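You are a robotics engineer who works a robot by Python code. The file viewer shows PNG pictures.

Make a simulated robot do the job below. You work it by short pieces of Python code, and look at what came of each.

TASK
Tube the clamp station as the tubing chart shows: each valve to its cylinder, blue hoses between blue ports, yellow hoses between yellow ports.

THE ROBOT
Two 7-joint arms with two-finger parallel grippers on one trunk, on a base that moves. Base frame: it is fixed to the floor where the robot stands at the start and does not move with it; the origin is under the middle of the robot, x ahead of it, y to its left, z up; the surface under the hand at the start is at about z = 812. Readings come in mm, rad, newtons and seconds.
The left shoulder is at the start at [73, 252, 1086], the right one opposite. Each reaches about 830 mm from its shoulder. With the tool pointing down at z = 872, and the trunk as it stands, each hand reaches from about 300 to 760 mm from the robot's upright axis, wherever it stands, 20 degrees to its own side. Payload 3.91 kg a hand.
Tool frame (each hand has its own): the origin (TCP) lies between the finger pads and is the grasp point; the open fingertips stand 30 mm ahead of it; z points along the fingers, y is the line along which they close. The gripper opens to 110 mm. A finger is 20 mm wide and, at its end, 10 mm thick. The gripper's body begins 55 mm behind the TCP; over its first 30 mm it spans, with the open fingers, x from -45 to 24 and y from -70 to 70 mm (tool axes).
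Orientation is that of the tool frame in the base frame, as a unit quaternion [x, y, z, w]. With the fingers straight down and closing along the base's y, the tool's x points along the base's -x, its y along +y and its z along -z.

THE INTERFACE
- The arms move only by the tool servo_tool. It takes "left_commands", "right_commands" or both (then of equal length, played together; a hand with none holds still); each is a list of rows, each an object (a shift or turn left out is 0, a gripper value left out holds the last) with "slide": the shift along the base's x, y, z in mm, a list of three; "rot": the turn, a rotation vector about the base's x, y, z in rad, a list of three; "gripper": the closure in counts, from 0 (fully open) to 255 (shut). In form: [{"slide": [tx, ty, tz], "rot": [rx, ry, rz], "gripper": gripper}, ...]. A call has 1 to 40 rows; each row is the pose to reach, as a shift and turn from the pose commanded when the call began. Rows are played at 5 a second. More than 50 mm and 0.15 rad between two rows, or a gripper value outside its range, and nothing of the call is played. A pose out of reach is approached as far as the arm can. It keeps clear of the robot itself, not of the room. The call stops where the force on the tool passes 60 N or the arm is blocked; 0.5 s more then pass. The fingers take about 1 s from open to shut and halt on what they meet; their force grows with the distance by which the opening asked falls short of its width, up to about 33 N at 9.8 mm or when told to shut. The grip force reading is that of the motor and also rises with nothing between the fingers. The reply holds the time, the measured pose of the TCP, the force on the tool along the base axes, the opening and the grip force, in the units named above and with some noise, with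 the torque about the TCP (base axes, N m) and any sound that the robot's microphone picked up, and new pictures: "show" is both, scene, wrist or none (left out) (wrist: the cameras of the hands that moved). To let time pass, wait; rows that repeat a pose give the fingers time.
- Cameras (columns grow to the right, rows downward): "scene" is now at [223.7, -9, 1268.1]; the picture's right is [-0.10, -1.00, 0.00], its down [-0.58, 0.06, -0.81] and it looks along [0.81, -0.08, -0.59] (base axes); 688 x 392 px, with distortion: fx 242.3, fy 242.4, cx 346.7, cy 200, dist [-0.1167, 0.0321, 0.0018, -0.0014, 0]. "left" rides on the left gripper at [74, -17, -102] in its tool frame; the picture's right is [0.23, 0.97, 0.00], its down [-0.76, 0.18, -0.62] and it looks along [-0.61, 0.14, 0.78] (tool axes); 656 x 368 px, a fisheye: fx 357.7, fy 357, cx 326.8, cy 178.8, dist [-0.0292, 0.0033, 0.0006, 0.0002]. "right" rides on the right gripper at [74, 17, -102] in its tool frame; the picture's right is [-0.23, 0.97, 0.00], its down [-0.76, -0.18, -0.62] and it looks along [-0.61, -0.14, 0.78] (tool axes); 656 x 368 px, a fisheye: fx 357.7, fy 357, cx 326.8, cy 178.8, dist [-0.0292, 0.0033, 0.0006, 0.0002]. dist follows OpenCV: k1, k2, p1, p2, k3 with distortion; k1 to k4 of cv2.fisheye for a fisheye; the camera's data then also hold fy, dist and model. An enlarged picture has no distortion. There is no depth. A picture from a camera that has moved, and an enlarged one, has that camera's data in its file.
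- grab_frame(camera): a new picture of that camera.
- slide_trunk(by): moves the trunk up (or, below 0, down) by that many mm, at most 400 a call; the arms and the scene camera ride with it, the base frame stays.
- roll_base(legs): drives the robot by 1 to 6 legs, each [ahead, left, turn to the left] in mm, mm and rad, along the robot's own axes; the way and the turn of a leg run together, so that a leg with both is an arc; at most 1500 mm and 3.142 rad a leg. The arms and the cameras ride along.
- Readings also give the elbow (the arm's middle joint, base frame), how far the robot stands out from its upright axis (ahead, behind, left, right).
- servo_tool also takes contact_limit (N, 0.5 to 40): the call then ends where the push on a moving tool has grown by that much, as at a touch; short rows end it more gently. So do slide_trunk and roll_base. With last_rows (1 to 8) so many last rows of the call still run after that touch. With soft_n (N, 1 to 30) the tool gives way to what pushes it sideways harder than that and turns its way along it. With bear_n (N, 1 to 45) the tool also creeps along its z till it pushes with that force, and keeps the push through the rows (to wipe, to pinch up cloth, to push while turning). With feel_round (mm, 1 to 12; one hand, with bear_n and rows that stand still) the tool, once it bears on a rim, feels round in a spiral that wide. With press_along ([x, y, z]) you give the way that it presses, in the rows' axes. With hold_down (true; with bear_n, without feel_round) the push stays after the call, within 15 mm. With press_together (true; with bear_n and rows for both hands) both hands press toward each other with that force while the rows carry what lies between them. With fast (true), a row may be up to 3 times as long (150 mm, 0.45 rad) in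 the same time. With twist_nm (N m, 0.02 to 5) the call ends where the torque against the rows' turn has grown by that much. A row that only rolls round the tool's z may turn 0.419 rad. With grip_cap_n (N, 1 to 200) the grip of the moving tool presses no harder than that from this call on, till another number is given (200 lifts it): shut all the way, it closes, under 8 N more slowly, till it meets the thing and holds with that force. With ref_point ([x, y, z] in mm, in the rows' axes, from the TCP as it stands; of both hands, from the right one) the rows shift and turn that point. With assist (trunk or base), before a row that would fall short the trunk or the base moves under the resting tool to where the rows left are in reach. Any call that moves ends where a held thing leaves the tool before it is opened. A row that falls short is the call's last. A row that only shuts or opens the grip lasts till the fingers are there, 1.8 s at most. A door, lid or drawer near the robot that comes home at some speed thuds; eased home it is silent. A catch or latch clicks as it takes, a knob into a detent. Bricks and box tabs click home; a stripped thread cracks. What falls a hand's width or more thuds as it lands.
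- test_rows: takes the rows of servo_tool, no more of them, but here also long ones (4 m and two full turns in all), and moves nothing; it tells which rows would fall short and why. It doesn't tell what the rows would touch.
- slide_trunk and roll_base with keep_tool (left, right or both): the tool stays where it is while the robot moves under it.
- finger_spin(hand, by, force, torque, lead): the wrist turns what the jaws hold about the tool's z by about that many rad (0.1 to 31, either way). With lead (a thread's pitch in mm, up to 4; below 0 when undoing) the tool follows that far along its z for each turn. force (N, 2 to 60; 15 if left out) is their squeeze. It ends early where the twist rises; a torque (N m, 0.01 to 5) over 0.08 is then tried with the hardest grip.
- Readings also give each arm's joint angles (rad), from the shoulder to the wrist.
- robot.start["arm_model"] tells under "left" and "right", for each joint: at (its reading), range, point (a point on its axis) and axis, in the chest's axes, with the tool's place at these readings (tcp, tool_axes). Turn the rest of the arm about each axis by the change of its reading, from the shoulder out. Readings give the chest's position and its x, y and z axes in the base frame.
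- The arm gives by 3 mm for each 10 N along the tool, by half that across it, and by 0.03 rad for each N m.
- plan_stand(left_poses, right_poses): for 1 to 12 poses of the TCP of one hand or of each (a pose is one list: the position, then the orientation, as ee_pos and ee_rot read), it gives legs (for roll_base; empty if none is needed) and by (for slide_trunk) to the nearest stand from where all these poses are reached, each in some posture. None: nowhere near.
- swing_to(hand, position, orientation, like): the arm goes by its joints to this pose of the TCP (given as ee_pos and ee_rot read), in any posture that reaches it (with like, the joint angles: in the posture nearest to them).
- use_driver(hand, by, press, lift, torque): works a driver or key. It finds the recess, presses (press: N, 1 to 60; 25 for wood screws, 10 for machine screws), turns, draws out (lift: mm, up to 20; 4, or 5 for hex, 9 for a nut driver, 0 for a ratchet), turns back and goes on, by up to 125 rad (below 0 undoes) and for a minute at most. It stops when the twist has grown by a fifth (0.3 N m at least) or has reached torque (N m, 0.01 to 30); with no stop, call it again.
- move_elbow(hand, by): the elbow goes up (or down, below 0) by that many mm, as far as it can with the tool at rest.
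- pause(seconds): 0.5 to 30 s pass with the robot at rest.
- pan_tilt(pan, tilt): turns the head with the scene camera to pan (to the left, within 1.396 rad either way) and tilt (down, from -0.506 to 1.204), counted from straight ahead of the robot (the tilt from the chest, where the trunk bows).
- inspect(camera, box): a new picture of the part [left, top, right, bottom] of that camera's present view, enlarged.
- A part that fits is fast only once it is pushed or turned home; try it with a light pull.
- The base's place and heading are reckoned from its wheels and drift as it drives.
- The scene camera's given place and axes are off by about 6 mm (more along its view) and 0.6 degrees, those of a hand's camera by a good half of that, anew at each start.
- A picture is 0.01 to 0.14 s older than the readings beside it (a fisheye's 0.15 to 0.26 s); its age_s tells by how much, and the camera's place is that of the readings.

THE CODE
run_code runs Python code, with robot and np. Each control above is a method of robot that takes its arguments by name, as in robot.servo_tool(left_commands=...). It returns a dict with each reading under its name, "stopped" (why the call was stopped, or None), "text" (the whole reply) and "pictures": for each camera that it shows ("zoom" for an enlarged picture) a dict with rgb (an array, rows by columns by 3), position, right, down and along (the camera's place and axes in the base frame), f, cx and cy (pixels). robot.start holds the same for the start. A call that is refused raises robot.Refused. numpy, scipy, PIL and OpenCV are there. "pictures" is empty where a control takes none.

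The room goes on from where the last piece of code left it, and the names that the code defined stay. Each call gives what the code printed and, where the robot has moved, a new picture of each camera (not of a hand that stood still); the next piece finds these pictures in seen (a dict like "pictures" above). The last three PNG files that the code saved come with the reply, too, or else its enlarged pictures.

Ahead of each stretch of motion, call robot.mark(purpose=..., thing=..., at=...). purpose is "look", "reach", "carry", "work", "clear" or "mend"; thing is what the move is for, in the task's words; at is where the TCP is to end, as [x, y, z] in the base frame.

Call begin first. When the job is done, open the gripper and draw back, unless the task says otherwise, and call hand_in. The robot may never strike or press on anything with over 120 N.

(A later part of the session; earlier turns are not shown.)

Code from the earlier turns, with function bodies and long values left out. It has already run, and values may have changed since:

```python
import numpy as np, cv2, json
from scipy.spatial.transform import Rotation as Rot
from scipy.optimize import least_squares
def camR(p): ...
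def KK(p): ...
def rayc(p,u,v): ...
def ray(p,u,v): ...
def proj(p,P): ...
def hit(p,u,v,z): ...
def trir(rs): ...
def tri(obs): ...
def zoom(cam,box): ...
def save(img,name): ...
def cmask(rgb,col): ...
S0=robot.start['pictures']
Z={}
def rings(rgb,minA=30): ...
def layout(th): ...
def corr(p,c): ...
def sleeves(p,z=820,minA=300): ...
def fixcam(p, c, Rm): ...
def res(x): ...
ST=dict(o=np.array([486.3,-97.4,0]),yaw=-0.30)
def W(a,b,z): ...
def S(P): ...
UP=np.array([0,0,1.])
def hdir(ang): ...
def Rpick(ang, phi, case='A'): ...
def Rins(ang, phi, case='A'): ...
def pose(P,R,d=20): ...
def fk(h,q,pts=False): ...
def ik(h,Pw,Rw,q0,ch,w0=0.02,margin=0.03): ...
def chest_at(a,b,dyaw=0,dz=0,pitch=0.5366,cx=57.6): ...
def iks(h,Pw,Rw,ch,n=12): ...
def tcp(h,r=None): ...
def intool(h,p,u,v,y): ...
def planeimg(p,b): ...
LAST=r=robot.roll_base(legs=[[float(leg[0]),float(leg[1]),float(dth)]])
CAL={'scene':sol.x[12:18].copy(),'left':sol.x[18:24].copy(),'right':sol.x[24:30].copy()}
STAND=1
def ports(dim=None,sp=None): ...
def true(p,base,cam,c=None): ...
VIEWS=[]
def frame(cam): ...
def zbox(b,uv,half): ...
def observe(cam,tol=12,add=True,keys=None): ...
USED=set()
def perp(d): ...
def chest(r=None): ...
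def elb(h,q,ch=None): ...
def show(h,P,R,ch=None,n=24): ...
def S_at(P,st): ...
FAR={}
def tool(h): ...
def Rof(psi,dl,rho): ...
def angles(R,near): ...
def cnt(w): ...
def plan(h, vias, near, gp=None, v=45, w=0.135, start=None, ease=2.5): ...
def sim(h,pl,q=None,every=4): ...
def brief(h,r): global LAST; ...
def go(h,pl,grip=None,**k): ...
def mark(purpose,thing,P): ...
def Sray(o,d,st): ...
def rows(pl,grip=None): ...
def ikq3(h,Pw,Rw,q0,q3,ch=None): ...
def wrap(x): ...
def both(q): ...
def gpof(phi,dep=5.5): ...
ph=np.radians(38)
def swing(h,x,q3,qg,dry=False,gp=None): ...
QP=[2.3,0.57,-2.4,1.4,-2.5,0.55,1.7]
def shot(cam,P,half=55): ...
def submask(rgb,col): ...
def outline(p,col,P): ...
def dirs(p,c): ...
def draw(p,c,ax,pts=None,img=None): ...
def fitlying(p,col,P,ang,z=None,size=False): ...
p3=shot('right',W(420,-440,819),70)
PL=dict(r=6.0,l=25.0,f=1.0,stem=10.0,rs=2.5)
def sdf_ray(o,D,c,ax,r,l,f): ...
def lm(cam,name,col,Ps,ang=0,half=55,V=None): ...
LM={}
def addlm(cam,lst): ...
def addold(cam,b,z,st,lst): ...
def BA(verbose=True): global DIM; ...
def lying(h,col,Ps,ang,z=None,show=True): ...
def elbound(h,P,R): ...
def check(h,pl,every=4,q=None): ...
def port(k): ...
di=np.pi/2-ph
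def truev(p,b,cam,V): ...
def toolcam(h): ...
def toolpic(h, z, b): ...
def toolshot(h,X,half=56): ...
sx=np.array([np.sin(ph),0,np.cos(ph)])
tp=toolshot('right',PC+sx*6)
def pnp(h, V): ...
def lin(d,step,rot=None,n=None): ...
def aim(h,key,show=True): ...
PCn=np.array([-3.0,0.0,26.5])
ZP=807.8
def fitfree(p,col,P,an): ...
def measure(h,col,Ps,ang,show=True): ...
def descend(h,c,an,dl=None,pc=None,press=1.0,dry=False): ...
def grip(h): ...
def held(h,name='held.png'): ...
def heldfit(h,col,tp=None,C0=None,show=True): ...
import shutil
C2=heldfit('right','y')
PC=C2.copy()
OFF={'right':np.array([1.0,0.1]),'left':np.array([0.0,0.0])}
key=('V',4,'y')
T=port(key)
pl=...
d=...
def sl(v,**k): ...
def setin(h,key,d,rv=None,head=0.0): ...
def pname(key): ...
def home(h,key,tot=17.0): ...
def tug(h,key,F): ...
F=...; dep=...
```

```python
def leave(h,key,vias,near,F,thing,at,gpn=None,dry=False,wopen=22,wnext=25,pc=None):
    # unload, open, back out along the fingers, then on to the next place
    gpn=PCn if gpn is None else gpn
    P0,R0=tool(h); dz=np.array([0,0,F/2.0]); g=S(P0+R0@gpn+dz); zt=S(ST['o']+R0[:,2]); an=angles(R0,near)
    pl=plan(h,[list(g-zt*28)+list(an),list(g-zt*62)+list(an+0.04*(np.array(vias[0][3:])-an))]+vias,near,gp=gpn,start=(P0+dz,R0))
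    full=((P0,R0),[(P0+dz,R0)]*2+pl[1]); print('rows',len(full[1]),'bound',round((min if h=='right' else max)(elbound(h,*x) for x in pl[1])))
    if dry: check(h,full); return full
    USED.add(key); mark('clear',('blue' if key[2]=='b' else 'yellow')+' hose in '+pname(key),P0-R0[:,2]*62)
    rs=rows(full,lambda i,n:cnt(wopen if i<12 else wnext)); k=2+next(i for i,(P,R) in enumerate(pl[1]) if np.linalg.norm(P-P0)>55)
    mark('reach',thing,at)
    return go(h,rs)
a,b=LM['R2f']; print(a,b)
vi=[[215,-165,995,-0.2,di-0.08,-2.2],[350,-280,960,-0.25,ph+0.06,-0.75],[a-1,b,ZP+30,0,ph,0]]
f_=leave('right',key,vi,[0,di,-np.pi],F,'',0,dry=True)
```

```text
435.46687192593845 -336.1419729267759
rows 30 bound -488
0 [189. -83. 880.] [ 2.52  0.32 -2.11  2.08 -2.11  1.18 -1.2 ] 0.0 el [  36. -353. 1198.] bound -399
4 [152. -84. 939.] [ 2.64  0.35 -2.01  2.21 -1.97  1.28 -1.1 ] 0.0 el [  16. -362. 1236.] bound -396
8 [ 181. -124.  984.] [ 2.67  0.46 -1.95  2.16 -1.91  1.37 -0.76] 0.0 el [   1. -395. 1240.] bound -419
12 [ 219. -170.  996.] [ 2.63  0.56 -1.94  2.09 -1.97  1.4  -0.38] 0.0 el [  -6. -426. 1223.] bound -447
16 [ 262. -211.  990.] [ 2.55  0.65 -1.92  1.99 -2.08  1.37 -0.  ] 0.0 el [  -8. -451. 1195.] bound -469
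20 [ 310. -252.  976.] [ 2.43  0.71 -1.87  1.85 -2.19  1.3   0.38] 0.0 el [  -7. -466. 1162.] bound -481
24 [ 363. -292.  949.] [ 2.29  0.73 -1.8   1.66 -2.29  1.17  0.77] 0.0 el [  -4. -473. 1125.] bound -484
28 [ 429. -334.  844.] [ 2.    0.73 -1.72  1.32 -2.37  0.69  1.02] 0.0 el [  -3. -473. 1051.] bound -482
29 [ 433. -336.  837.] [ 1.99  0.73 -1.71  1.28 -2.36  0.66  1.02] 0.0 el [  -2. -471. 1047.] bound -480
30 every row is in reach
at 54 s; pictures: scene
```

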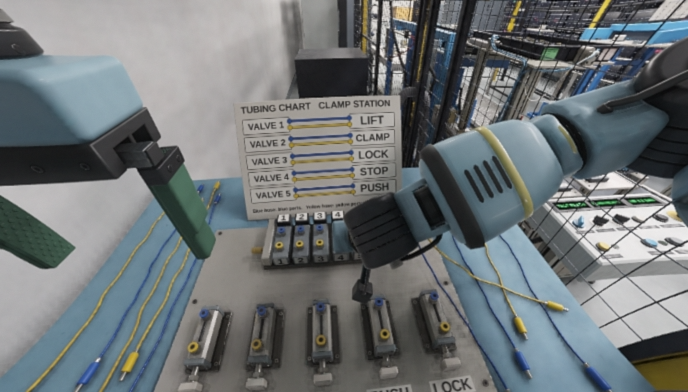

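```python
def release(h,key,F,back=62,wopen=22,way=None):
    P0,R0=tool(h); dz=np.array([0,0,F/2.0]); zt=R0[:,2] if way is None else -np.array(way)
    USED.add(key); mark('clear',('blue' if key[2]=='b' else 'yellow')+' hose in '+pname(key),P0+dz-zt*back)
    rs=[sl(dz,gripper=cnt(wopen)),sl(dz),sl(dz)]+[sl(dz-zt*back*s) for s in (0.12,0.42,0.78,1)]
    return go(h,rs)
def reach(h,vias,near,thing,at,w=25,lim=492,gp=None,dry=False):
    pl=plan(h,vias,near,gp=PCn if gp is None else gp); bd=max(abs(elbound(h,*x)) for x in pl[1])
    t=robot.test_rows(**{h+'_commands':rows(pl)})['text']; print('rows',len(pl[1]),'bound',round(bd),t)
    if dry or bd>lim or not t.startswith('every'): check(h,pl); raise SystemExit('not run')
    mark('reach',thing,at); return go(h,pl,grip=cnt(w))
release('right',key,F)
reach('right',vi,[0,di,-np.pi],'blue hose for valve 4, far plug',W(a,b,ZP)-Rof(0,ph,0)@PCn)
c,an=measure('right','b',(a,b),0.0)
```

```text
t=56.3 stop=None gp=[150.11 -83.58 932.59] F=[0.0, 0.8, 0.4] M=[0.02, 0.01, 0.03] w=22.3 ff=0.0 q=[2.627, 0.354, -2.023, 2.217, -1.997, 1.269, -1.178] elbow=[  15. -361. 1236.] chestz=1094.6 bias=[-0.69 -0.03 -1.18] ["right joints allow a turn about the tool's z of: [4.712, -1.92]"]
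rows 27 bound 488 every row is in reach
t=62.0 stop=None gp=[ 432.55 -335.74  836.82] F=[0.4, 0.2, -0.5] M=[0.0, 0.01, 0.0] w=24.5 ff=0.1 q=[1.969, 0.723, -1.686, 1.267, -2.363, 0.66, 1.009] elbow=[  -3. -469. 1047.] chestz=1096.9 bias=[-0.34  2.12 -0.92] ["right joints allow a turn about the tool's z of: [2.793, -4.712]"]
plug [ 438.54 -336.92  804.47] ang -0.006 err 0.045 | on table [ 437.6  -337.22  807.8 ] [ 6.14 26.45  1.76]
at 62 s; pictures: scene, right, plug.png
```

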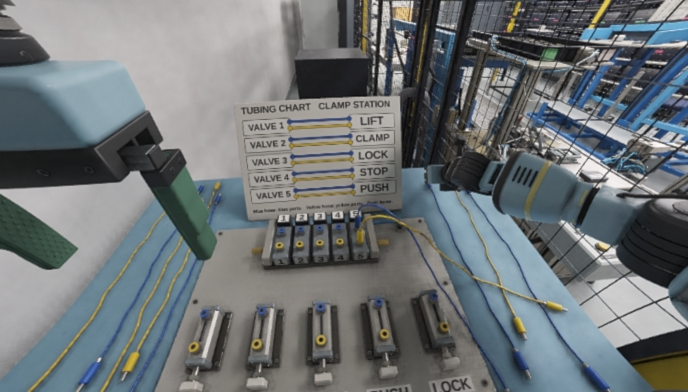

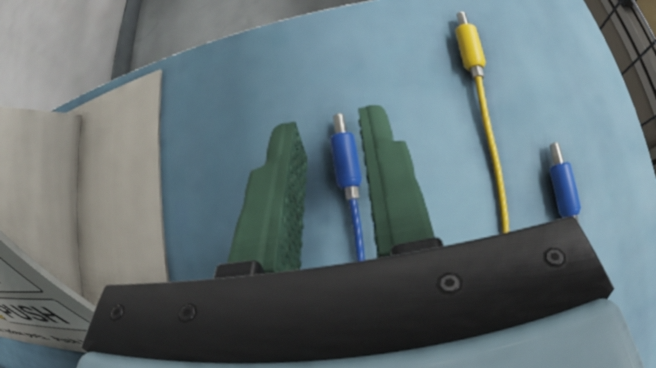

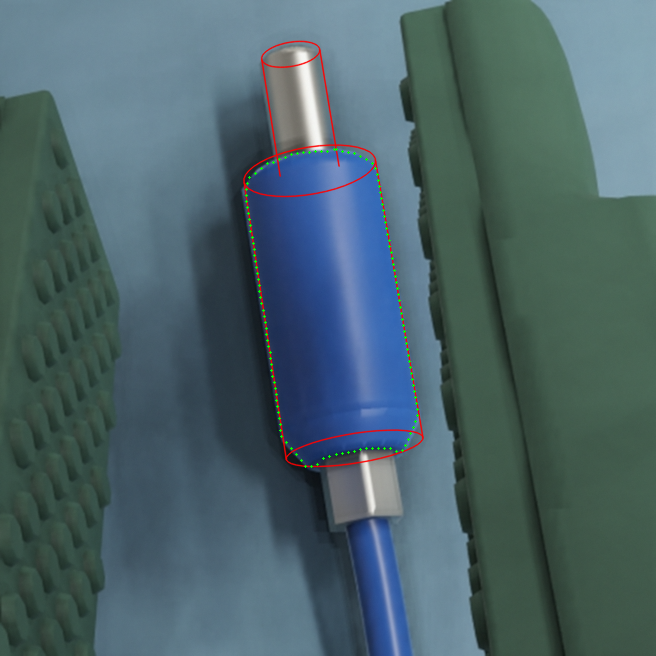

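```python
def pregrip(h,col):
    tp=toolshot(h,PCn+sx*4); c0,ce=outline(tp,col,PCn); D=dirs(tp,c0)
    def axf(t): return sx*np.cos(t)+np.array([0,1,0])*np.sin(t)
    s_=least_squares(lambda x:sdf_ray(tp['position'],D,x[:3],axf(x[3]),PL['r'],PL['l'],PL['f']),np.r_[PCn,0],loss='soft_l1',f_scale=0.1,x_scale=[1,1,1,.1])
    C=s_.x[:3]; nx=np.array([sx[2],0,-sx[0]]); print('pregrip',C,'along',round((C-PCn)@sx,2),'perp',round((C-PCn)@nx,2),'yaw',round(s_.x[3],3),'err',np.median(np.abs(s_.fun)).round(3))
    return C,(C-PCn)@nx
def take(h,col,c,an,**k):
    r=descend(h,c,an,**k); C,pp=pregrip(h,col); Fz=r[h+'_force'][2]
    if Fz>7 or pp>2.5: raise SystemExit('fingers rest on something')
    dz=0 if (pp>-0.7 or Fz>1.5) else pp
    r=go(h,[sl([0,0,dz],gripper=255)] if dz==0 else [sl([0,0,dz],gripper=255)]*3)
    return heldfit(h,col)
PC=take('right','b',c,an)
```

```text
descend [  1.94  -1.17 -33.14] rot [-0.  0. -0.]
t=63.5 stop=None gp=[ 433.38 -338.07  805.26] F=[-2.7, -0.4, 2.5] M=[-0.01, -0.01, -0.01] w=24.5 ff=0.0 q=[1.904, 0.693, -1.674, 1.206, -2.416, 0.611, 1.03] elbow=[   0. -458. 1027.] chestz=1096.9 bias=[1.61 0.55 0.14] ["right joints allow a turn about the tool's z of: [2.793, -4.712]"]
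pregrip [-3.72 -0.52 25.27] along -1.41 perp 0.19 yaw -0.003 err 0.052
t=64.1 stop=None gp=[ 432.71 -338.61  804.83] F=[-0.8, -1.2, 3.0] M=[-0.08, -0.03, -0.05] w=11.4 ff=33.2 q=[1.93, 0.693, -1.712, 1.208, -2.395, 0.607, 1.04] elbow=[  -0. -464. 1033.] chestz=1094.3 bias=[2.28 0.43 0.3 ] ["right joints allow a turn about the tool's z of: [2.793, -4.712]"]
held [-5.53 -0.13 28.19] along -0.22 perp -3.03 n 56 err 0.066
at 64 s; pictures: scene, right, held.png
```

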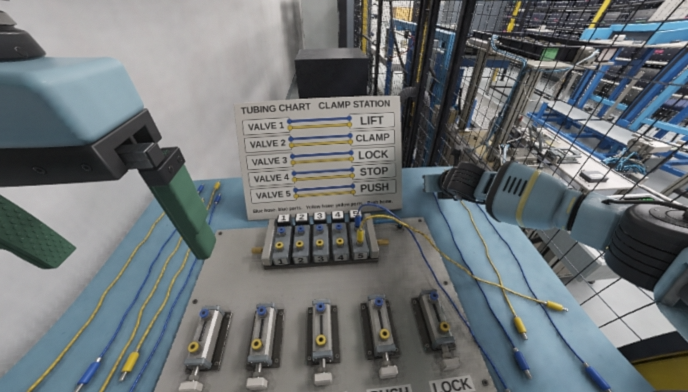

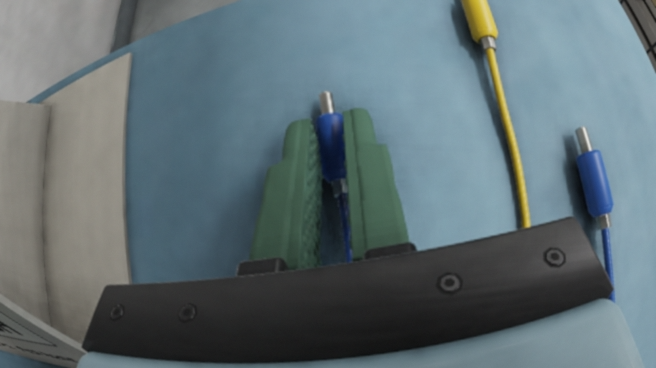

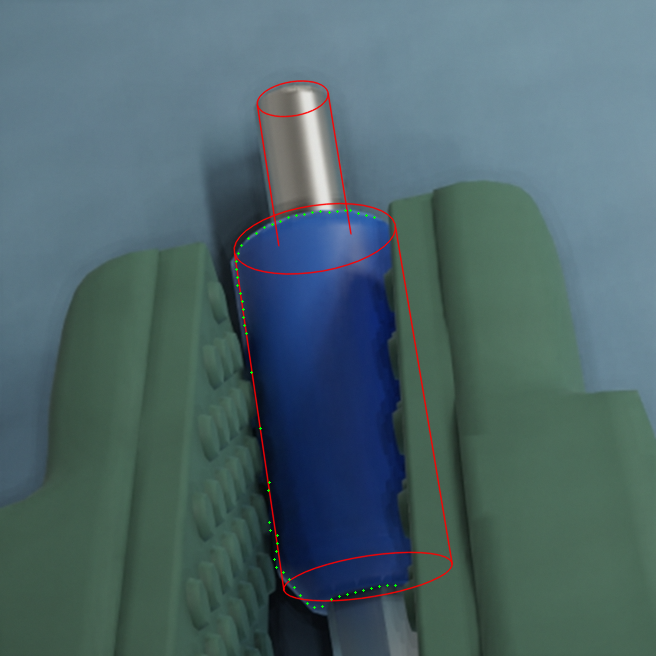

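```python
YC={'right':0.5,'left':0.0}
def take(h,col,c,an,**k):
    r=descend(h,c,an,**k); C,pp=pregrip(h,col); Fz=r[h+'_force'][2]
    if Fz>7 or pp>2.5: raise SystemExit('fingers rest on something')
    dz=0 if (pp>-0.7 or Fz>1.5) else pp
    r=go(h,[sl([0,0,dz],gripper=255)] if dz==0 else [sl([0,0,dz],gripper=255)]*3)
    C=C-dz*np.array([sx[2],0,-sx[0]]); C[1]=YC[h]; tp=toolshot(h,PCn+sx*4); save(draw(tp,C,sx),'held.png')
    if not 10.5<r[h+'_grip_width']<12.6: raise SystemExit('odd grip width')
    return C
def rings(rgb,minA=30):
    out=[]
    for col in 'yb':
        m=cmask(rgb,col) if col=='y' else (submask(cv2.GaussianBlur(rgb,(0,0),0.8),'b')>0.25).astype(np.uint8)
        cs,hi=cv2.findContours(m,cv2.RETR_CCOMP,cv2.CHAIN_APPROX_NONE)
        if hi is None: continue
        for c,h in zip(cs,hi[0]):
            if h[3]>=0 and len(c)>=8 and cv2.contourArea(c)>minA:
                (x,y),(a,b),an=cv2.fitEllipse(c)
                if min(a,b)/max(a,b)<0.2: continue
                if abs(cv2.contourArea(c)/(np.pi*a*b/4)-1)>0.06: continue
                (X,Y),(A,B),_=cv2.fitEllipse(cs[h[3]])
                out.append((col,x,y,max(a,b),min(a,b),max(A,B),c[:,0].astype(float)))
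    return out
RHO=[]
def observe(cam,tol=12,add=True,keys=None):
    b=frame(cam); tb=true(b,b,cam); L=ports(); H_,W_=b['rgb'].shape[:2]; todo={}
    for k,P in L.items():
        if k in USED or (keys and k not in keys): continue
        v=(P-tb['position'])
        if v@tb['along']/np.linalg.norm(v)<0.55: continue
        uv=proj(tb,P)
        if 8<uv[0]<W_-8 and 8<uv[1]<H_-8: todo[k]=uv
    obs={}; con={}; rr=38 if cam!='scene' else 24
    while todo:
        k0=min(todo,key=lambda k:todo[k][0]); near=[k for k in todo if np.abs(todo[k]-todo[k0]).max()<1.6*rr]
        c=(np.min([todo[k] for k in near],0)+np.max([todo[k] for k in near],0))/2
        near=[k for k in near if np.abs(todo[k]-c).max()<rr] or [k0]
        if len(near)==1: c=todo[near[0]]
        z=zoom(cam,zbox(b,c,56 if cam!='scene' else 57)); tz=true(z,b,cam)
        for rg in rings(z['rgb']):
            o,d=ray(tz,rg[1],rg[2]); ks=[k for k in L if k[2]==rg[0] and k not in USED]
            if not ks: continue
            k=min(ks,key=lambda k:np.linalg.norm(np.cross(L[k]-o,d)))
            D=dirs(tz,rg[6]); X=o+D*((L[k][2]-o[2])/D[:,2])[:,None]; X=X[:,:2]
            sol_=np.linalg.lstsq(np.c_[2*X-2*X.mean(0),np.ones(len(X))],((X-X.mean(0))**2).sum(1),rcond=None)[0]; cc=sol_[:2]+X.mean(0); rad=np.linalg.norm(X-cc,axis=1)
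            if np.linalg.norm(np.cross(L[k]-o,d))<tol and 3.4<rad.mean()<5.2 and rad.std()<0.45:
                v=np.r_[cc,L[k][2]]-o; obs[k]=camR(tb).T@v/np.linalg.norm(v); con[k]=D@camR(tb)
        for k in near: todo.pop(k)
    V=dict(cam=cam,stand=STAND,pos=np.array(b['position']),R=camR(b),obs=list(obs.items()),con=con)
    if add and len(obs)>=3: VIEWS.append(V)
    return V
def width(V,k,o,R,P):
    # half width of the ring across the line of sight, in mm, for a camera at o, R
    D=V['con'][k]@R.T; v=P-o; e=np.cross(v,UP); e/=np.linalg.norm(e); f_=np.cross(UP,e)
    X=o+D*((P[2]-o[2])/D[:,2])[:,None]; q=np.c_[(X-X.mean(0))@e,(X-X.mean(0))@f_]
    (x,y),(a,b),an=cv2.fitEllipse((q*100).astype(np.float32)); t=np.radians(an)
    return np.sqrt((a*np.cos(t))**2+(b*np.sin(t))**2)/200
def pnp(h,V,key=None):
    L=ports(); c0=CAL[h]; X=np.array([L[k] for k,d in V['obs']]); E=np.array([perp(d) for k,d in V['obs']])
    def cam(e): return V['pos']+V['R']@(c0[:3]+e[:3]),V['R']@Rot.from_rotvec(c0[3:]).as_matrix()@Rot.from_rotvec(e[3:]).as_matrix()
    def f(e):
        o,R=cam(e); v=(X-o)@R
        return np.r_[(np.einsum('nij,nj->ni',E,v)/np.hypot(0.06,np.linalg.norm(v,axis=1)*0.0002)[:,None]).ravel(),(e-E0[h])/[1.1,1.1,1.1,.0015,.0015,.0015]]
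    s_=least_squares(f,np.zeros(6),x_scale=[1,1,1,.002,.002,.002],loss='soft_l1',f_scale=2); e=s_.x; o,R=cam(e)
    oc,Rc=toolcam(h); Rt=R@Rc.T; ws={''.join(map(str,k)):round(float(width(V,k,o,R,L[k])),3) for k,d in V['obs']}
    print('pnp e',e*[1,1,1,1e3,1e3,1e3],'rms',np.sqrt(np.mean(s_.fun[:-6]**2)).round(2),ws)
    return o-Rt@oc,Rt
E0={'right':np.array([0,2.0,0,0,0,0]),'left':np.zeros(6)}
def aim(h,key,show=True):
    V=observe(h,tol=8)
    if V['obs']: Pt,Rt=pnp(h,V)
    else:
        b=frame(h); tb=true(b,b,h,CAL[h]+E0[h]); oc,Rc=toolcam(h); Rt=camR(tb)@Rc.T; Pt=tb['position']-Rt@oc; print('no ports seen')
    tip=Pt+Rt@(PC+sx*25.5); T=ports()[key]; ax=Rt@sx
    print('tip-port',S(tip)-S(T),'axis',(S(ST['o']+ax)[:2]*1000).round())
    if show:
        tp=toolshot(h,PC+sx*20,56); im=draw(tp,PC,sx); an=np.linspace(0,2*np.pi,40)
        for rr in (4.2,6.9): cv2.polylines(im,[np.round(proj(tp,(T+rr*np.c_[np.cos(an),np.sin(an),0*an]-Pt)@Rt)*8).astype(np.int32)],False,(0,255,0),1,cv2.LINE_AA,3)
        save(im,'aim.png')
    return T-tip,np.cross(ax,-UP)
def carry(h,key,vias,near,head=0.0,rho=None,lim=492,dry=False,hover=14,last=None):
    T=port(key); rho=(-np.pi if h=='right' else np.pi) if rho is None else rho; P0,R0=tool(h); g=S(P0+R0@PC); an=angles(R0,near)
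    end=[T[0]+OFF[h][0]*np.cos(head),T[1]+OFF[h][0]*np.sin(head),T[2]+25.5+hover]+(last or [head,np.pi/2-ph,rho])
    pl=plan(h,[list(g+[0,0,20])+list(an)]+vias+[end],near,gp=PC); bd=max(abs(elbound(h,*x)) for x in pl[1])
    t=robot.test_rows(**{h+'_commands':rows(pl)})['text']; print('rows',len(pl[1]),'bound',round(bd),t)
    if dry or bd>lim or not t.startswith('every'): check(h,pl); raise SystemExit('not run')
    mark('carry',('blue' if key[2]=='b' else 'yellow')+' hose to '+pname(key),pl[1][-1][0]-[0,0,hover]); go(h,pl); return aim(h,key)[0]
PC=np.array([-3.72,0.5,25.27]); key=('V',3,'b')
d=carry('right',key,[[405,-305,890,-0.25,ph+0.03,-0.5],[320,-235,970,-0.3,ph+0.1,-1.3],[255,-135,1000,-0.2,ph+0.19,-2.3],[234,-55,965,-0.03,di,-2.95]],[0,ph,0])
```

```text
rows 28 bound 478 every row is in reach
t=70.2 stop=None gp=[232.21 -39.73 911.8 ] F=[0.0, -0.5, -0.4] M=[-0.01, 0.0, -0.01] w=11.4 ff=33.5 q=[2.51, 0.223, -2.04, 1.859, -1.997, 1.161, -1.356] elbow=[  43. -319. 1202.] chestz=1096.4 bias=[-1.25 -3.09 -0.33] ["right joints allow a turn about the tool's z of: [5.061, -1.745]"]
pnp e [-1.57  2.86  0.03 -0.85 -0.04  0.81] rms 0.23 {'V3y': 4.214, 'V3b': 4.236, 'V2b': 4.231, 'V1b': 4.233, 'V1y': 4.245, 'V0b': 4.278}
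tip-port [ 1.06  0.3  15.18] axis [-3.  0.]
at 70 s; pictures: scene, right, aim.png
```

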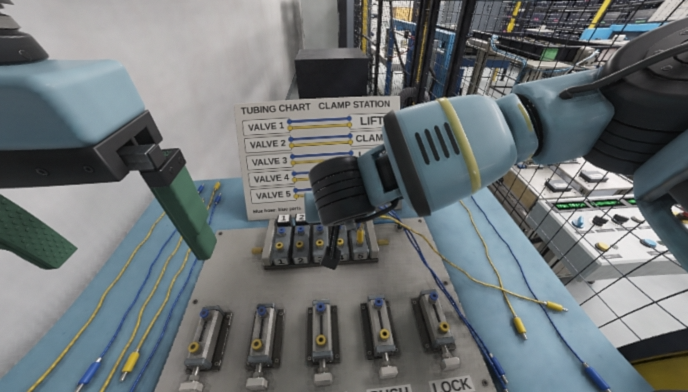

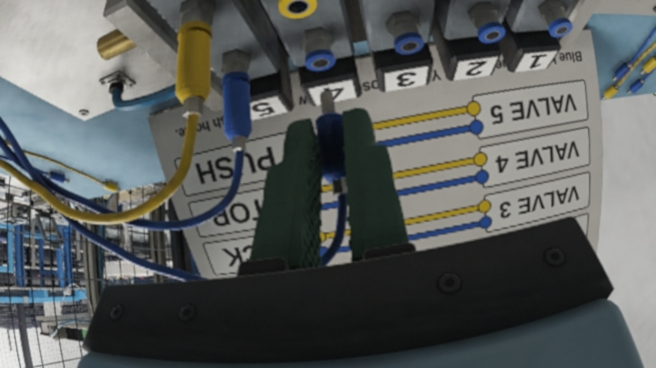

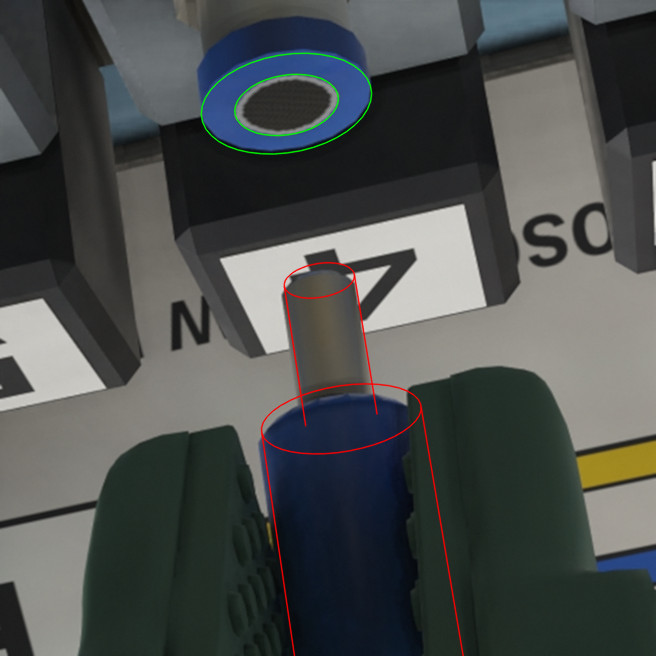

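```python
def insert(h,key,d,head=0.0):
    dep,r=setin(h,key,d,head=head)
    if dep<1.8 or r[h+'_force'][2]>8: raise SystemExit('did not enter')
    dep,F,snap=home(h,key)
    if dep<11.8 or not snap: raise SystemExit('not home')
    dep,F=tug(h,key,F)
    if dep<11.8 or F>-2: raise SystemExit('does not hold')
    return F
F=insert('right',key,d)
release('right',key,F)
save(zoom('scene',[400,200,688,392])['rgb'],'sc.png')
```

```text
t=71.9 stop=None gp=[232.05 -40.81 891.88] F=[-2.2, -0.7, 7.5] M=[-0.07, -0.06, -0.05] w=11.4 ff=33.3 q=[2.477, 0.211, -2.058, 1.854, -2.042, 1.157, -1.325] elbow=[  44. -315. 1190.] chestz=1096.5 bias=[-4.08 -1.1  -1.9 ] ["right joints allow a turn about the tool's z of: [5.061, -1.92]"]
pnp e [-1.16  2.38  0.32 -0.81 -0.3   0.99] rms 0.17 {'V3y': 4.213, 'V2y': 4.222, 'V2b': 4.248, 'V1y': 4.228, 'V1b': 4.266, 'V0b': 4.31, 'V0y': 4.248}
tip-port [ 0.82  0.26 -4.  ] axis [-2. -3.]
t=74.0 stop=None gp=[232.04 -39.55 883.62] F=[-4.8, -3.5, 18.5] M=[-0.22, -0.14, -0.12] w=11.4 ff=33.0 q=[2.454, 0.201, -2.072, 1.852, -2.08, 1.162, -1.297] elbow=[  46. -313. 1181.] chestz=1096.7 bias=[-2.17 -2.37 -0.62] ["right joints allow a turn about the tool's z of: [5.061, -1.92]", 'heard: snap']
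pnp e [-1.67  2.73 -0.35 -1.15 -0.45  0.5 ] rms 0.21 {'V3y': 4.212, 'V2y': 4.22, 'V2b': 4.24, 'V1y': 4.237, 'V1b': 4.268, 'V0b': 4.315, 'V0y': 4.278}
tip-port [  0.91   0.28 -13.02] axis [13. -4.]
pushed: depth 13.0 F 18.5 snap True
t=75.3 stop=None gp=[231.94 -40.87 884.2 ] F=[-0.5, -1.9, -6.4] M=[-0.01, 0.1, -0.03] w=11.4 ff=32.6 q=[2.457, 0.206, -2.065, 1.85, -2.054, 1.157, -1.318] elbow=[  49. -315. 1186.] chestz=1096.2 bias=[-0.73 -1.95 -0.39] ["right joints allow a turn about the tool's z of: [5.061, -1.92]"]
pnp e [-0.4   1.82  0.03 -2.26 -0.52  0.65] rms 0.36 {'V3y': 4.21, 'V2y': 4.223, 'V2b': 4.247, 'V1y': 4.23, 'V1b': 4.262, 'V0b': 4.311, 'V0y': 4.274}
tip-port [  0.77   0.27 -13.06] axis [-5. -4.]
pulled: depth 13.1 F [-0.5, -1.9, -6.4]
t=77.2 stop=None gp=[195.18 -40.94 932.53] F=[0.8, -0.2, 1.0] M=[0.0, -0.04, 0.0] w=22.6 ff=0.1 q=[2.58, 0.229, -2.002, 1.979, -1.957, 1.232, -1.281] elbow=[  33. -320. 1220.] chestz=1092.2 bias=[0.17 0.35 0.51] ["right joints allow a turn about the tool's z of: [4.887, -1.92]"]
at 77 s; pictures: scene, right, aim.png, sc.png
```

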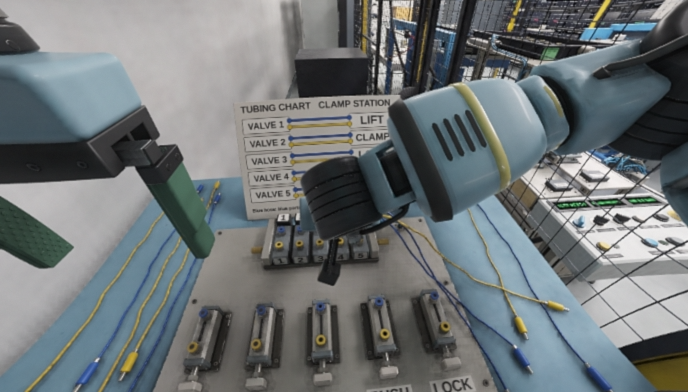

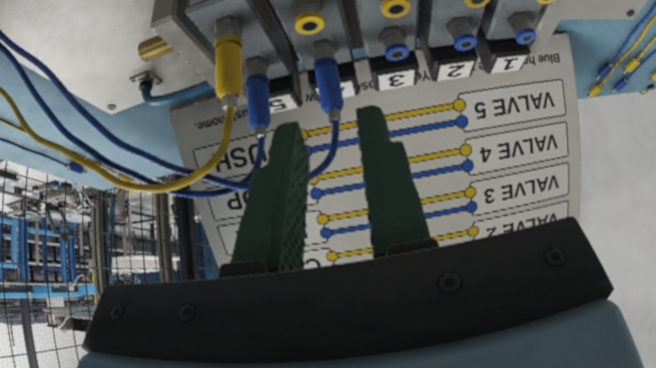

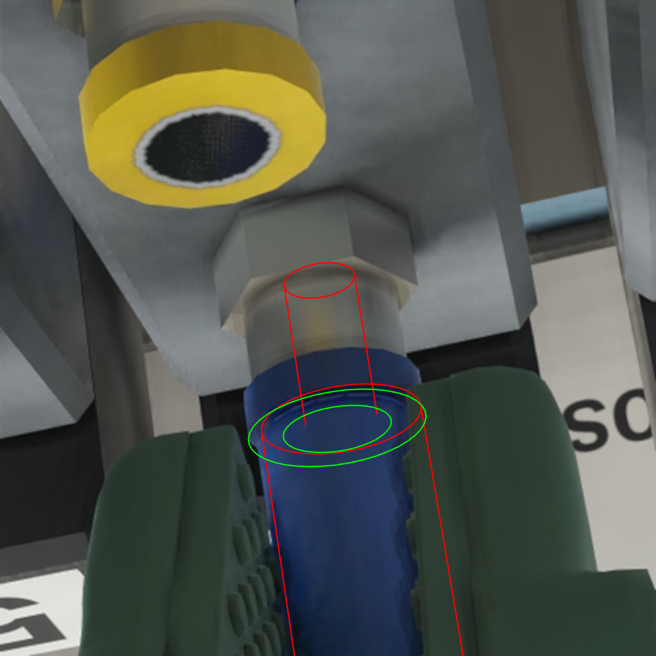

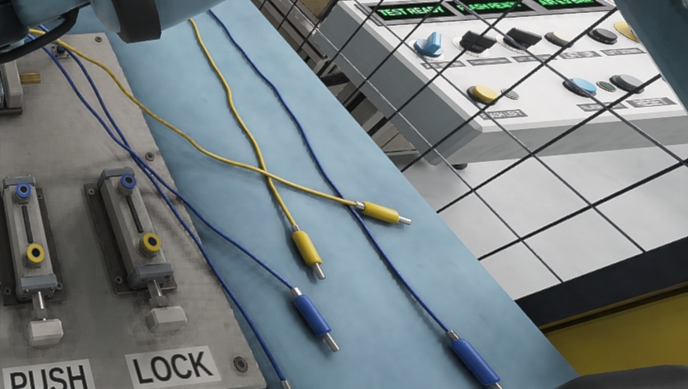

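```python
print(S(hit(p3,66,228,ZP)),S(hit(p3,238,258,ZP)),S(hit(p3,288,505,ZP)),'R5 was 468.7 -457.8')
e_=S(hit(p3,66,228,ZP))-S(hit(p3,238,258,ZP))+[468.7,-457.8,0]; print(e_)
tipd=S(hit(p3,52,160,ZP))-S(hit(p3,77,285,ZP)); an0=np.arctan2(tipd[1],tipd[0]); print(an0)
a,b=e_[:2]
vi=[[255,-135,1000,-0.2,di-0.08,-2.2],[400,-305,960,-0.25,ph+0.06,-0.75],[a-1,b,ZP+30,an0,ph,0]]
reach('right',vi,[0,di,-np.pi],'yellow hose for valve 4, far plug',W(a,b,ZP)-Rof(0,ph,0)@PCn)
c,an=measure('right','y',(a,b),an0)
```

```text
[ 485.51 -419.62  807.8 ] [ 463.94 -457.17  807.8 ] [ 394.26 -447.22  807.8 ] R5 was 468.7 -457.8
[ 490.27 -420.24    0.  ]
-0.10164164131660496
rows 27 bound 471 every row is in reach
t=83.1 stop=None gp=[ 483.65 -421.18  835.33] F=[-0.5, 0.2, 0.1] M=[-0.01, -0.01, -0.02] w=24.2 ff=0.1 q=[1.911, 0.583, -1.593, 0.763, -2.054, 0.525, 0.585] elbow=[  20. -428. 1036.] chestz=1100.7 bias=[0.33 0.64 1.21] ["right joints allow a turn about the tool's z of: [2.618, -3.665]"]
plug [ 488.7  -420.64  807.98] ang -0.104 err 0.037 | on table [ 488.87 -420.64  807.8 ] [ 6.28 27.04  2.05]
at 83 s; pictures: scene, right, plug.png
```

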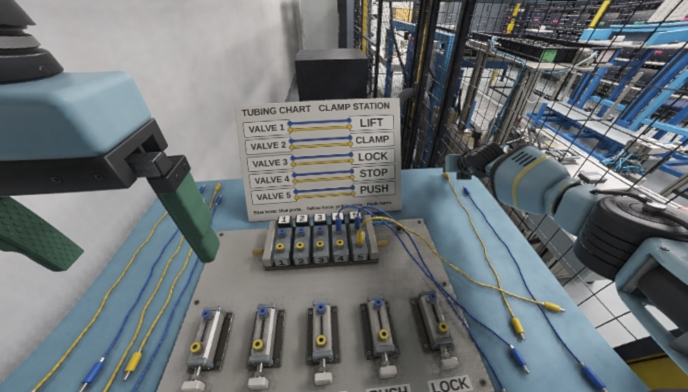

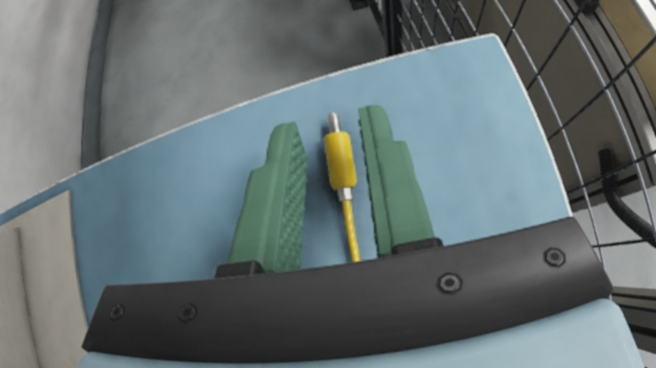

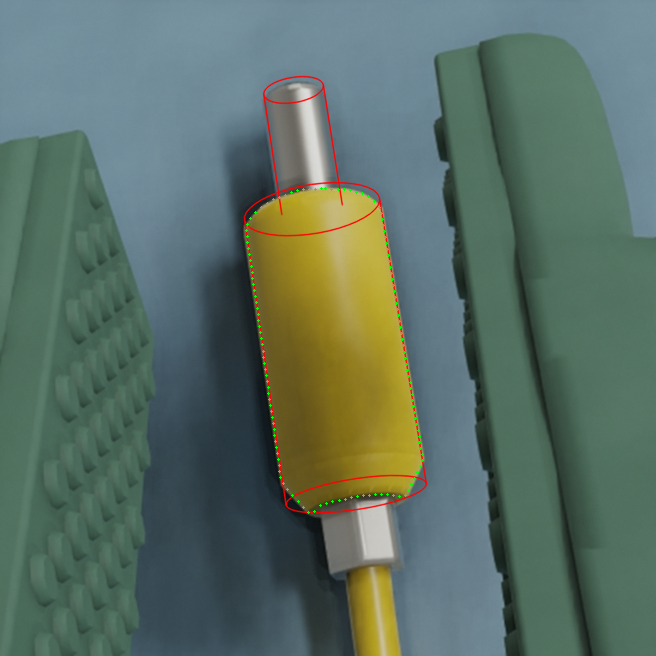

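```python
ZP=806.6
PC=take('right','y',c,an,press=1.3); key=('V',3,'y')
d=carry('right',key,[[445,-365,890,-0.25,ph+0.03,-0.45],[335,-260,970,-0.3,ph+0.1,-1.3],[232,-140,1003,-0.2,ph+0.19,-2.3],[194,-55,965,-0.03,di,-2.95]],[0,ph,0])
```

```text
descend [  1.03   0.93 -30.81] rot [ 0.01  0.   -0.  ]
t=84.6 stop=None gp=[ 487.03 -418.87  805.68] F=[0.4, 0.1, 0.1] M=[0.02, 0.02, -0.01] w=24.2 ff=0.0 q=[1.862, 0.527, -1.583, 0.661, -2.026, 0.478, 0.548] elbow=[  23. -413. 1018.] chestz=1100.7 bias=[ 0.36 -0.51 -0.45] ["right joints allow a turn about the tool's z of: [2.967, -3.665]"]
pregrip [-4.77  1.99 25.58] along -1.81 perp -0.82 yaw -0.003 err 0.044
t=85.6 stop=None gp=[ 486.81 -417.18  805.94] F=[1.0, 0.4, 1.9] M=[0.02, -0.08, 0.03] w=11.4 ff=32.9 q=[1.861, 0.524, -1.58, 0.653, -2.019, 0.473, 0.539] elbow=[  26. -410. 1020.] chestz=1100.8 bias=[2.03 1.66 0.45] ["right joints allow a turn about the tool's z of: [2.967, -3.665]"]
rows 28 bound 473 every row is in reach
t=91.7 stop=None gp=[191.65 -43.63 911.44] F=[0.0, -0.1, 0.1] M=[0.0, -0.03, 0.0] w=11.4 ff=32.7 q=[2.485, 0.234, -2.018, 1.995, -2.051, 1.246, -1.236] elbow=[  41. -326. 1203.] chestz=1104.3 bias=[-0.57 -0.22 -0.04] ["right joints allow a turn about the tool's z of: [5.061, -1.92]"]
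pnp e [ 0.35  2.    0.82 -1.1   0.32 -0.71] rms 0.28 {'V3y': 4.227, 'V2y': 4.218, 'V2b': 4.256, 'V1y': 4.238, 'V1b': 4.252, 'V0b': 4.329, 'V0y': 4.273}
tip-port [ 3.32 -1.71 14.5 ] axis [ 1. -2.]
at 92 s; pictures: scene, right, held.png, aim.png
```

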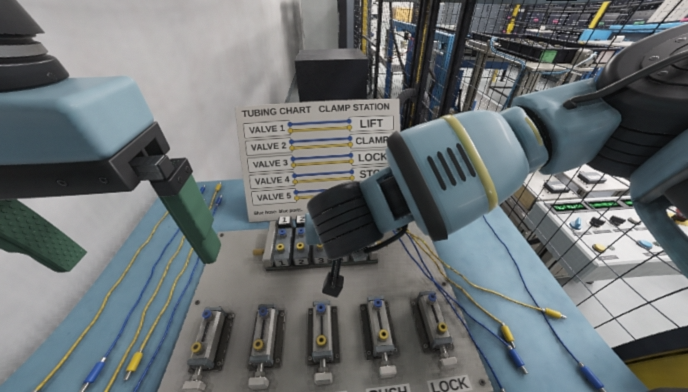

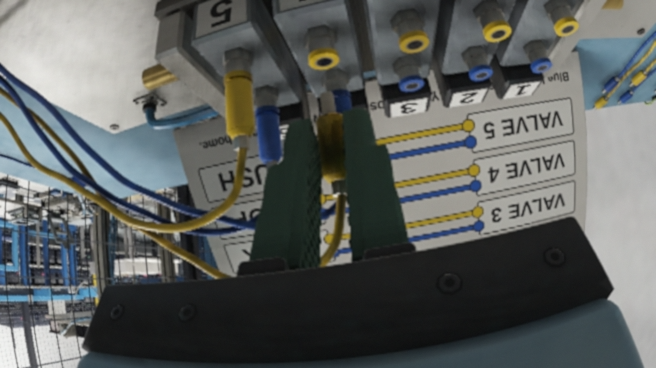

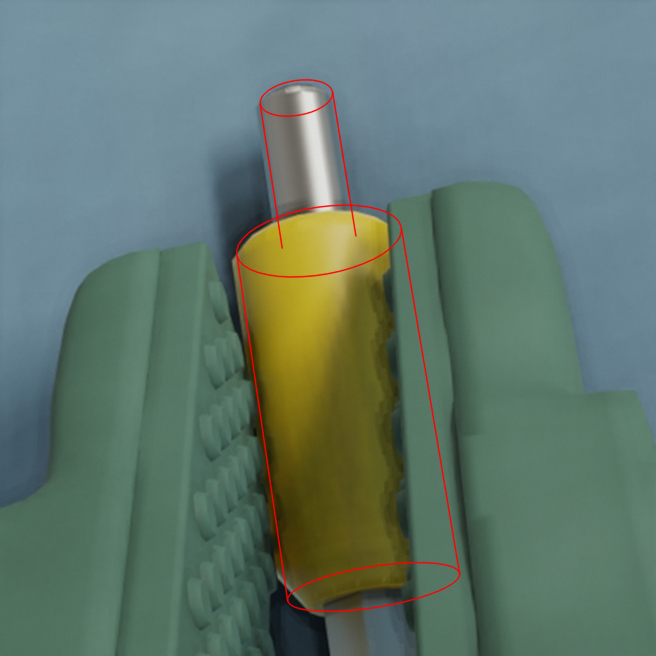

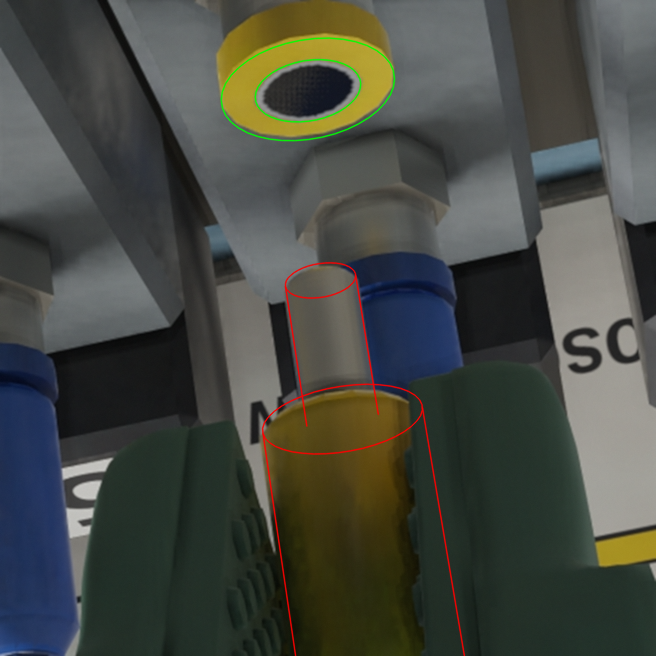

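```python
def brief(h,r):
    global LAST
    LAST=r; extra=[l for l in r['text'].split('\n') if not l.startswith(('left_','right_','t:','trunk travel','robot x','stands out','chest ','head pan','left joints allow','right joints allow'))]
    P,R=tool(h)
    print(f"t={r['t']} stop={r['stopped']} gp={S(P+R@PCn).round(1)} F={r[h+'_force']} w={r[h+'_grip_width']} q={np.round(r[h+'_joint angles'],2)} el={S(r[h+'_elbow']).round()} cz={r['chest position'][2]}",extra or '')
    return r
F=insert('right',key,d)
release('right',key,F)
save(zoom('scene',[400,200,688,392])['rgb'],'sc.png')
```

```text
t=93.7 stop=None gp=[188.5 -41.2 888.1] F=[1.7, -1.2, 2.4] w=11.4 q=[ 2.45  0.22 -2.04  2.   -2.1   1.25 -1.19] el=[  46. -316. 1196.] cz=1104.3 
pnp e [-0.27  3.46 -0.5  -0.02  0.27 -0.23] rms 0.26 {'V2y': 4.21, 'V2b': 4.267, 'V1y': 4.234, 'V1b': 4.289, 'V0b': 4.33, 'V0y': 4.285}
tip-port [ 0.62  0.06 -3.26] axis [ 7. -1.]
t=95.1 stop=None gp=[188.3 -40.3 879.6] F=[-0.4, -3.1, 19.5] w=11.4 q=[ 2.43  0.21 -2.05  2.   -2.14  1.26 -1.17] el=[  49. -312. 1188.] cz=1103.4 ['heard: snap']
pnp e [-1.17  2.82 -0.15  0.6   0.16 -0.62] rms 0.29 {'V2y': 4.22, 'V2b': 4.31, 'V1y': 4.247, 'V1b': 4.302, 'V0y': 4.298}
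tip-port [  0.76   0.17 -12.73] axis [22. -1.]
pushed: depth 12.7 F 19.5 snap True
t=96.0 stop=None gp=[188.2 -40.7 879.8] F=[2.6, 0.8, -6.0] w=11.4 q=[ 2.43  0.22 -2.05  1.99 -2.12  1.25 -1.19] el=[  48. -318. 1187.] cz=1103.6 
pnp e [-0.76  2.4   0.16 -1.96 -0.04  0.8 ] rms 0.49 {'V2y': 4.229, 'V2b': 4.287, 'V1y': 4.251, 'V1b': 4.294, 'V0y': 4.304}
tip-port [  0.58   0.16 -12.58] axis [0. 1.]
pulled: depth 12.6 F [2.6, 0.8, -6.0]
t=97.9 stop=None gp=[149.8 -41.5 929.1] F=[1.4, 0.2, 0.0] w=22.7 q=[ 2.55  0.24 -1.96  2.12 -1.99  1.32 -1.15] el=[  34. -325. 1225.] cz=1103.1
at 98 s; pictures: scene, right, aim.png, sc.png
```

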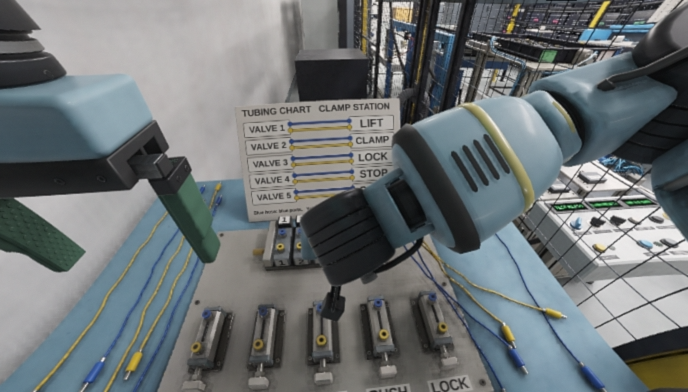

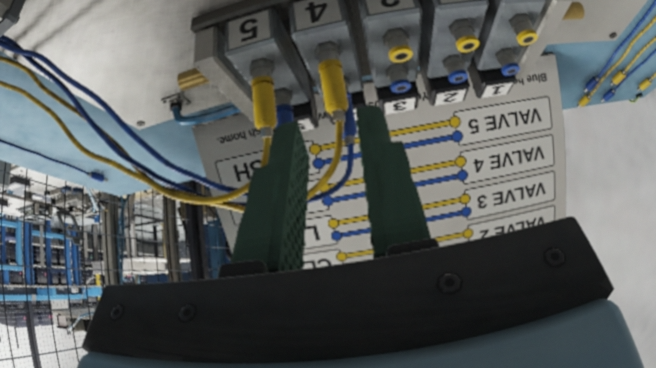

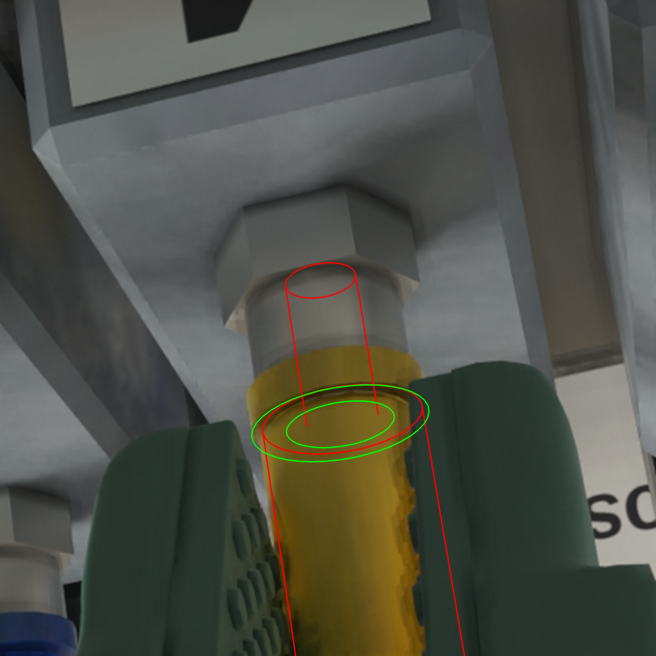

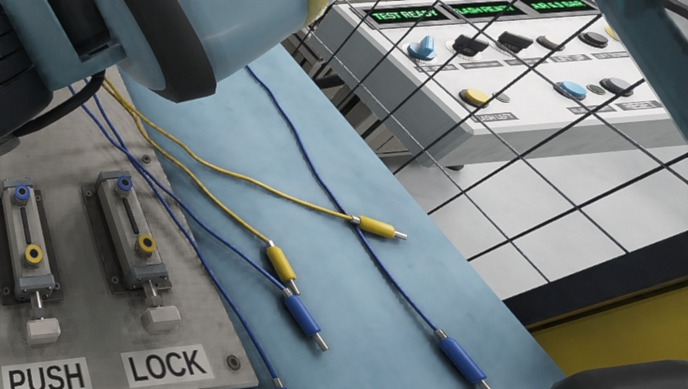

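```python
pl=plan('right',[[165,-90,985,0,di,-np.pi],[225,-190,1012,-0.1,di,-np.pi]],[0,di,-np.pi],gp=PCn); check('right',pl)
mark('clear','room for the left hand at the valves',pl[1][-1][0]); r=go('right',pl,grip=cnt(25))
observe('scene'); observe('left'); BA()
bs=frame('scene'); zl=true(zoom('scene',[160,160,260,217]),bs,'scene'); save(zl['rgb'],'zl.png')
p=true(Z['s_Lfar'],S0['scene'],'scene'); p0=true(zoom('scene',[160,160,260,217]),bs,'scene')
p=true(Z['s_Lfar'],S0['scene'],'scene')
for n,(t,c) in dict(L1=((515,188),(481,237)),L2=((516,111),(485,154)),L3=((399,191),(363,240)),L4=((406,110),(371,153)),L5=((236,127),(193,170))).items():
    A=S_at(hit(p,*t,ZP),0);B=S_at(hit(p,*c,ZP),0); FAR[n]=(A,B); print(n,A*0.42+B*0.58,np.arctan2(*(A-B)[1::-1]).round(2))
A,B=FAR['L1']; a,b=(A*0.42+B*0.58)[:2]
x=[a-25,b,ZP+85,0,ph,0]
q=swing('left',x,-2.3,QP,dry=True,gp=PCn)
```

```text
0 [151. -45. 938.] [ 2.56  0.25 -1.96  2.13 -1.98  1.32 -1.17] 0.0 el [  30. -328. 1229.] bound -359
4 [ 205. -161. 1011.] [ 2.69  0.61 -1.97  2.11 -1.85  1.27 -1.54] 0.0 el [ -24. -440. 1245.] bound -462
6 [ 225. -190. 1014.] [ 2.69  0.66 -1.99  2.06 -1.86  1.26 -1.6 ] 0.0 el [ -31. -455. 1239.] bound -476
7 every row is in reach
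t=99.6 stop=None gp=[ 223.  -191.1 1012.1] F=[0.0, 0.2, -0.1] w=24.5 q=[ 2.65  0.69 -1.92  2.06 -1.87  1.3  -1.62] el=[ -33. -463. 1226.] cz=1099.5 
dim [871.1  867.27  41.6   99.08 188.28 229.84  53.52   0.03] sd [0.97 1.01 0.08]
stand [488.62 -96.9 ] -0.2938 [0.67 0.37 0.  ] {'zp': 808.44, 'fz': 29.49, 'fx': -0.37, 'fy': 1.17} cost 378.6
scene [ 1.49  2.01 -9.16 -5.89 -9.03 -3.84]
left [ 1.41 -2.29 -0.48 -0.98 -2.8   1.16]
right [-1.45 -4.07  1.17  1.06 -2.94  3.02]
[('r', 5, 0.05, 2.5), ('r', 5, 0.09, 1.9), ('r', 5, 0.1, 2.1), ('r', 3, 0.07, 1.6), ('r', 1, 0.38, 1.9), ('r', 1, 1.1, 3.2), ('r', 6, 0.12, 2.9), ('r', 7, 0.1, 2.4), ('r', 7, 0.16, 2.7), ('r', 7, 0.05, 2.0), ('r', 7, 0.15, 2.4), ('r', 6, 0.07, 3.1), ('r', 5, 0.11, 2.4), ('r', 5, 0.07, 2.5), ('s', 16, 0.03, 0.0), ('l', 16, 0.4, 0.5)] fingers [0.18, 0.11]
L1 [426.14 308.51 806.6 ] -0.02
L2 [493.61 331.41 806.6 ] -0.01
L3 [413.22 357.31 806.6 ] 0.01
L4 [483.71 382.53 806.6 ] -0.01
L5 [452.33 454.46 806.6 ] -0.04
[ 2.43  0.73 -2.3   1.48 -2.28  0.53  1.35] 4.809061994137664e-07
0.0 gp [  -7.  131. 1117.] cam [-120.  131. 1259.] wr [ -10.  131. 1334.] el [ -33.  421. 1228.]
0.12 gp [ 140.   99. 1121.] cam [ -25.   98. 1196.] wr [  38.  134. 1309.] el [ -29.  422. 1220.]
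0.25 gp [ 265.  103. 1167.] cam [  85.  100. 1151.] wr [  83.  141. 1277.] el [ -25.  423. 1211.]
0.38 gp [ 334.  109. 1224.] cam [ 185.  131. 1125.] wr [ 124.  155. 1240.] el [ -22.  425. 1202.]
0.5 gp [ 353.   90. 1245.] cam [ 261.  175. 1114.] wr [ 159.  175. 1199.] el [ -20.  427. 1193.]
0.62 gp [ 351.   63. 1193.] cam [ 311.  218. 1109.] wr [ 188.  201. 1156.] el [ -18.  429. 1183.]
0.75 gp [ 356.   76. 1077.] cam [ 341.  255. 1101.] wr [ 210.  232. 1112.] el [ -17.  432. 1174.]
0.88 gp [376. 164. 953.] cam [ 356.  284. 1087.] wr [ 225.  268. 1068.] el [ -16.  435. 1165.]
1.0 gp [401. 309. 892.] cam [ 359.  309. 1068.] wr [ 232.  309. 1027.] el [ -17.  438. 1156.]
at 100 s; pictures: scene, right, zl.png
```

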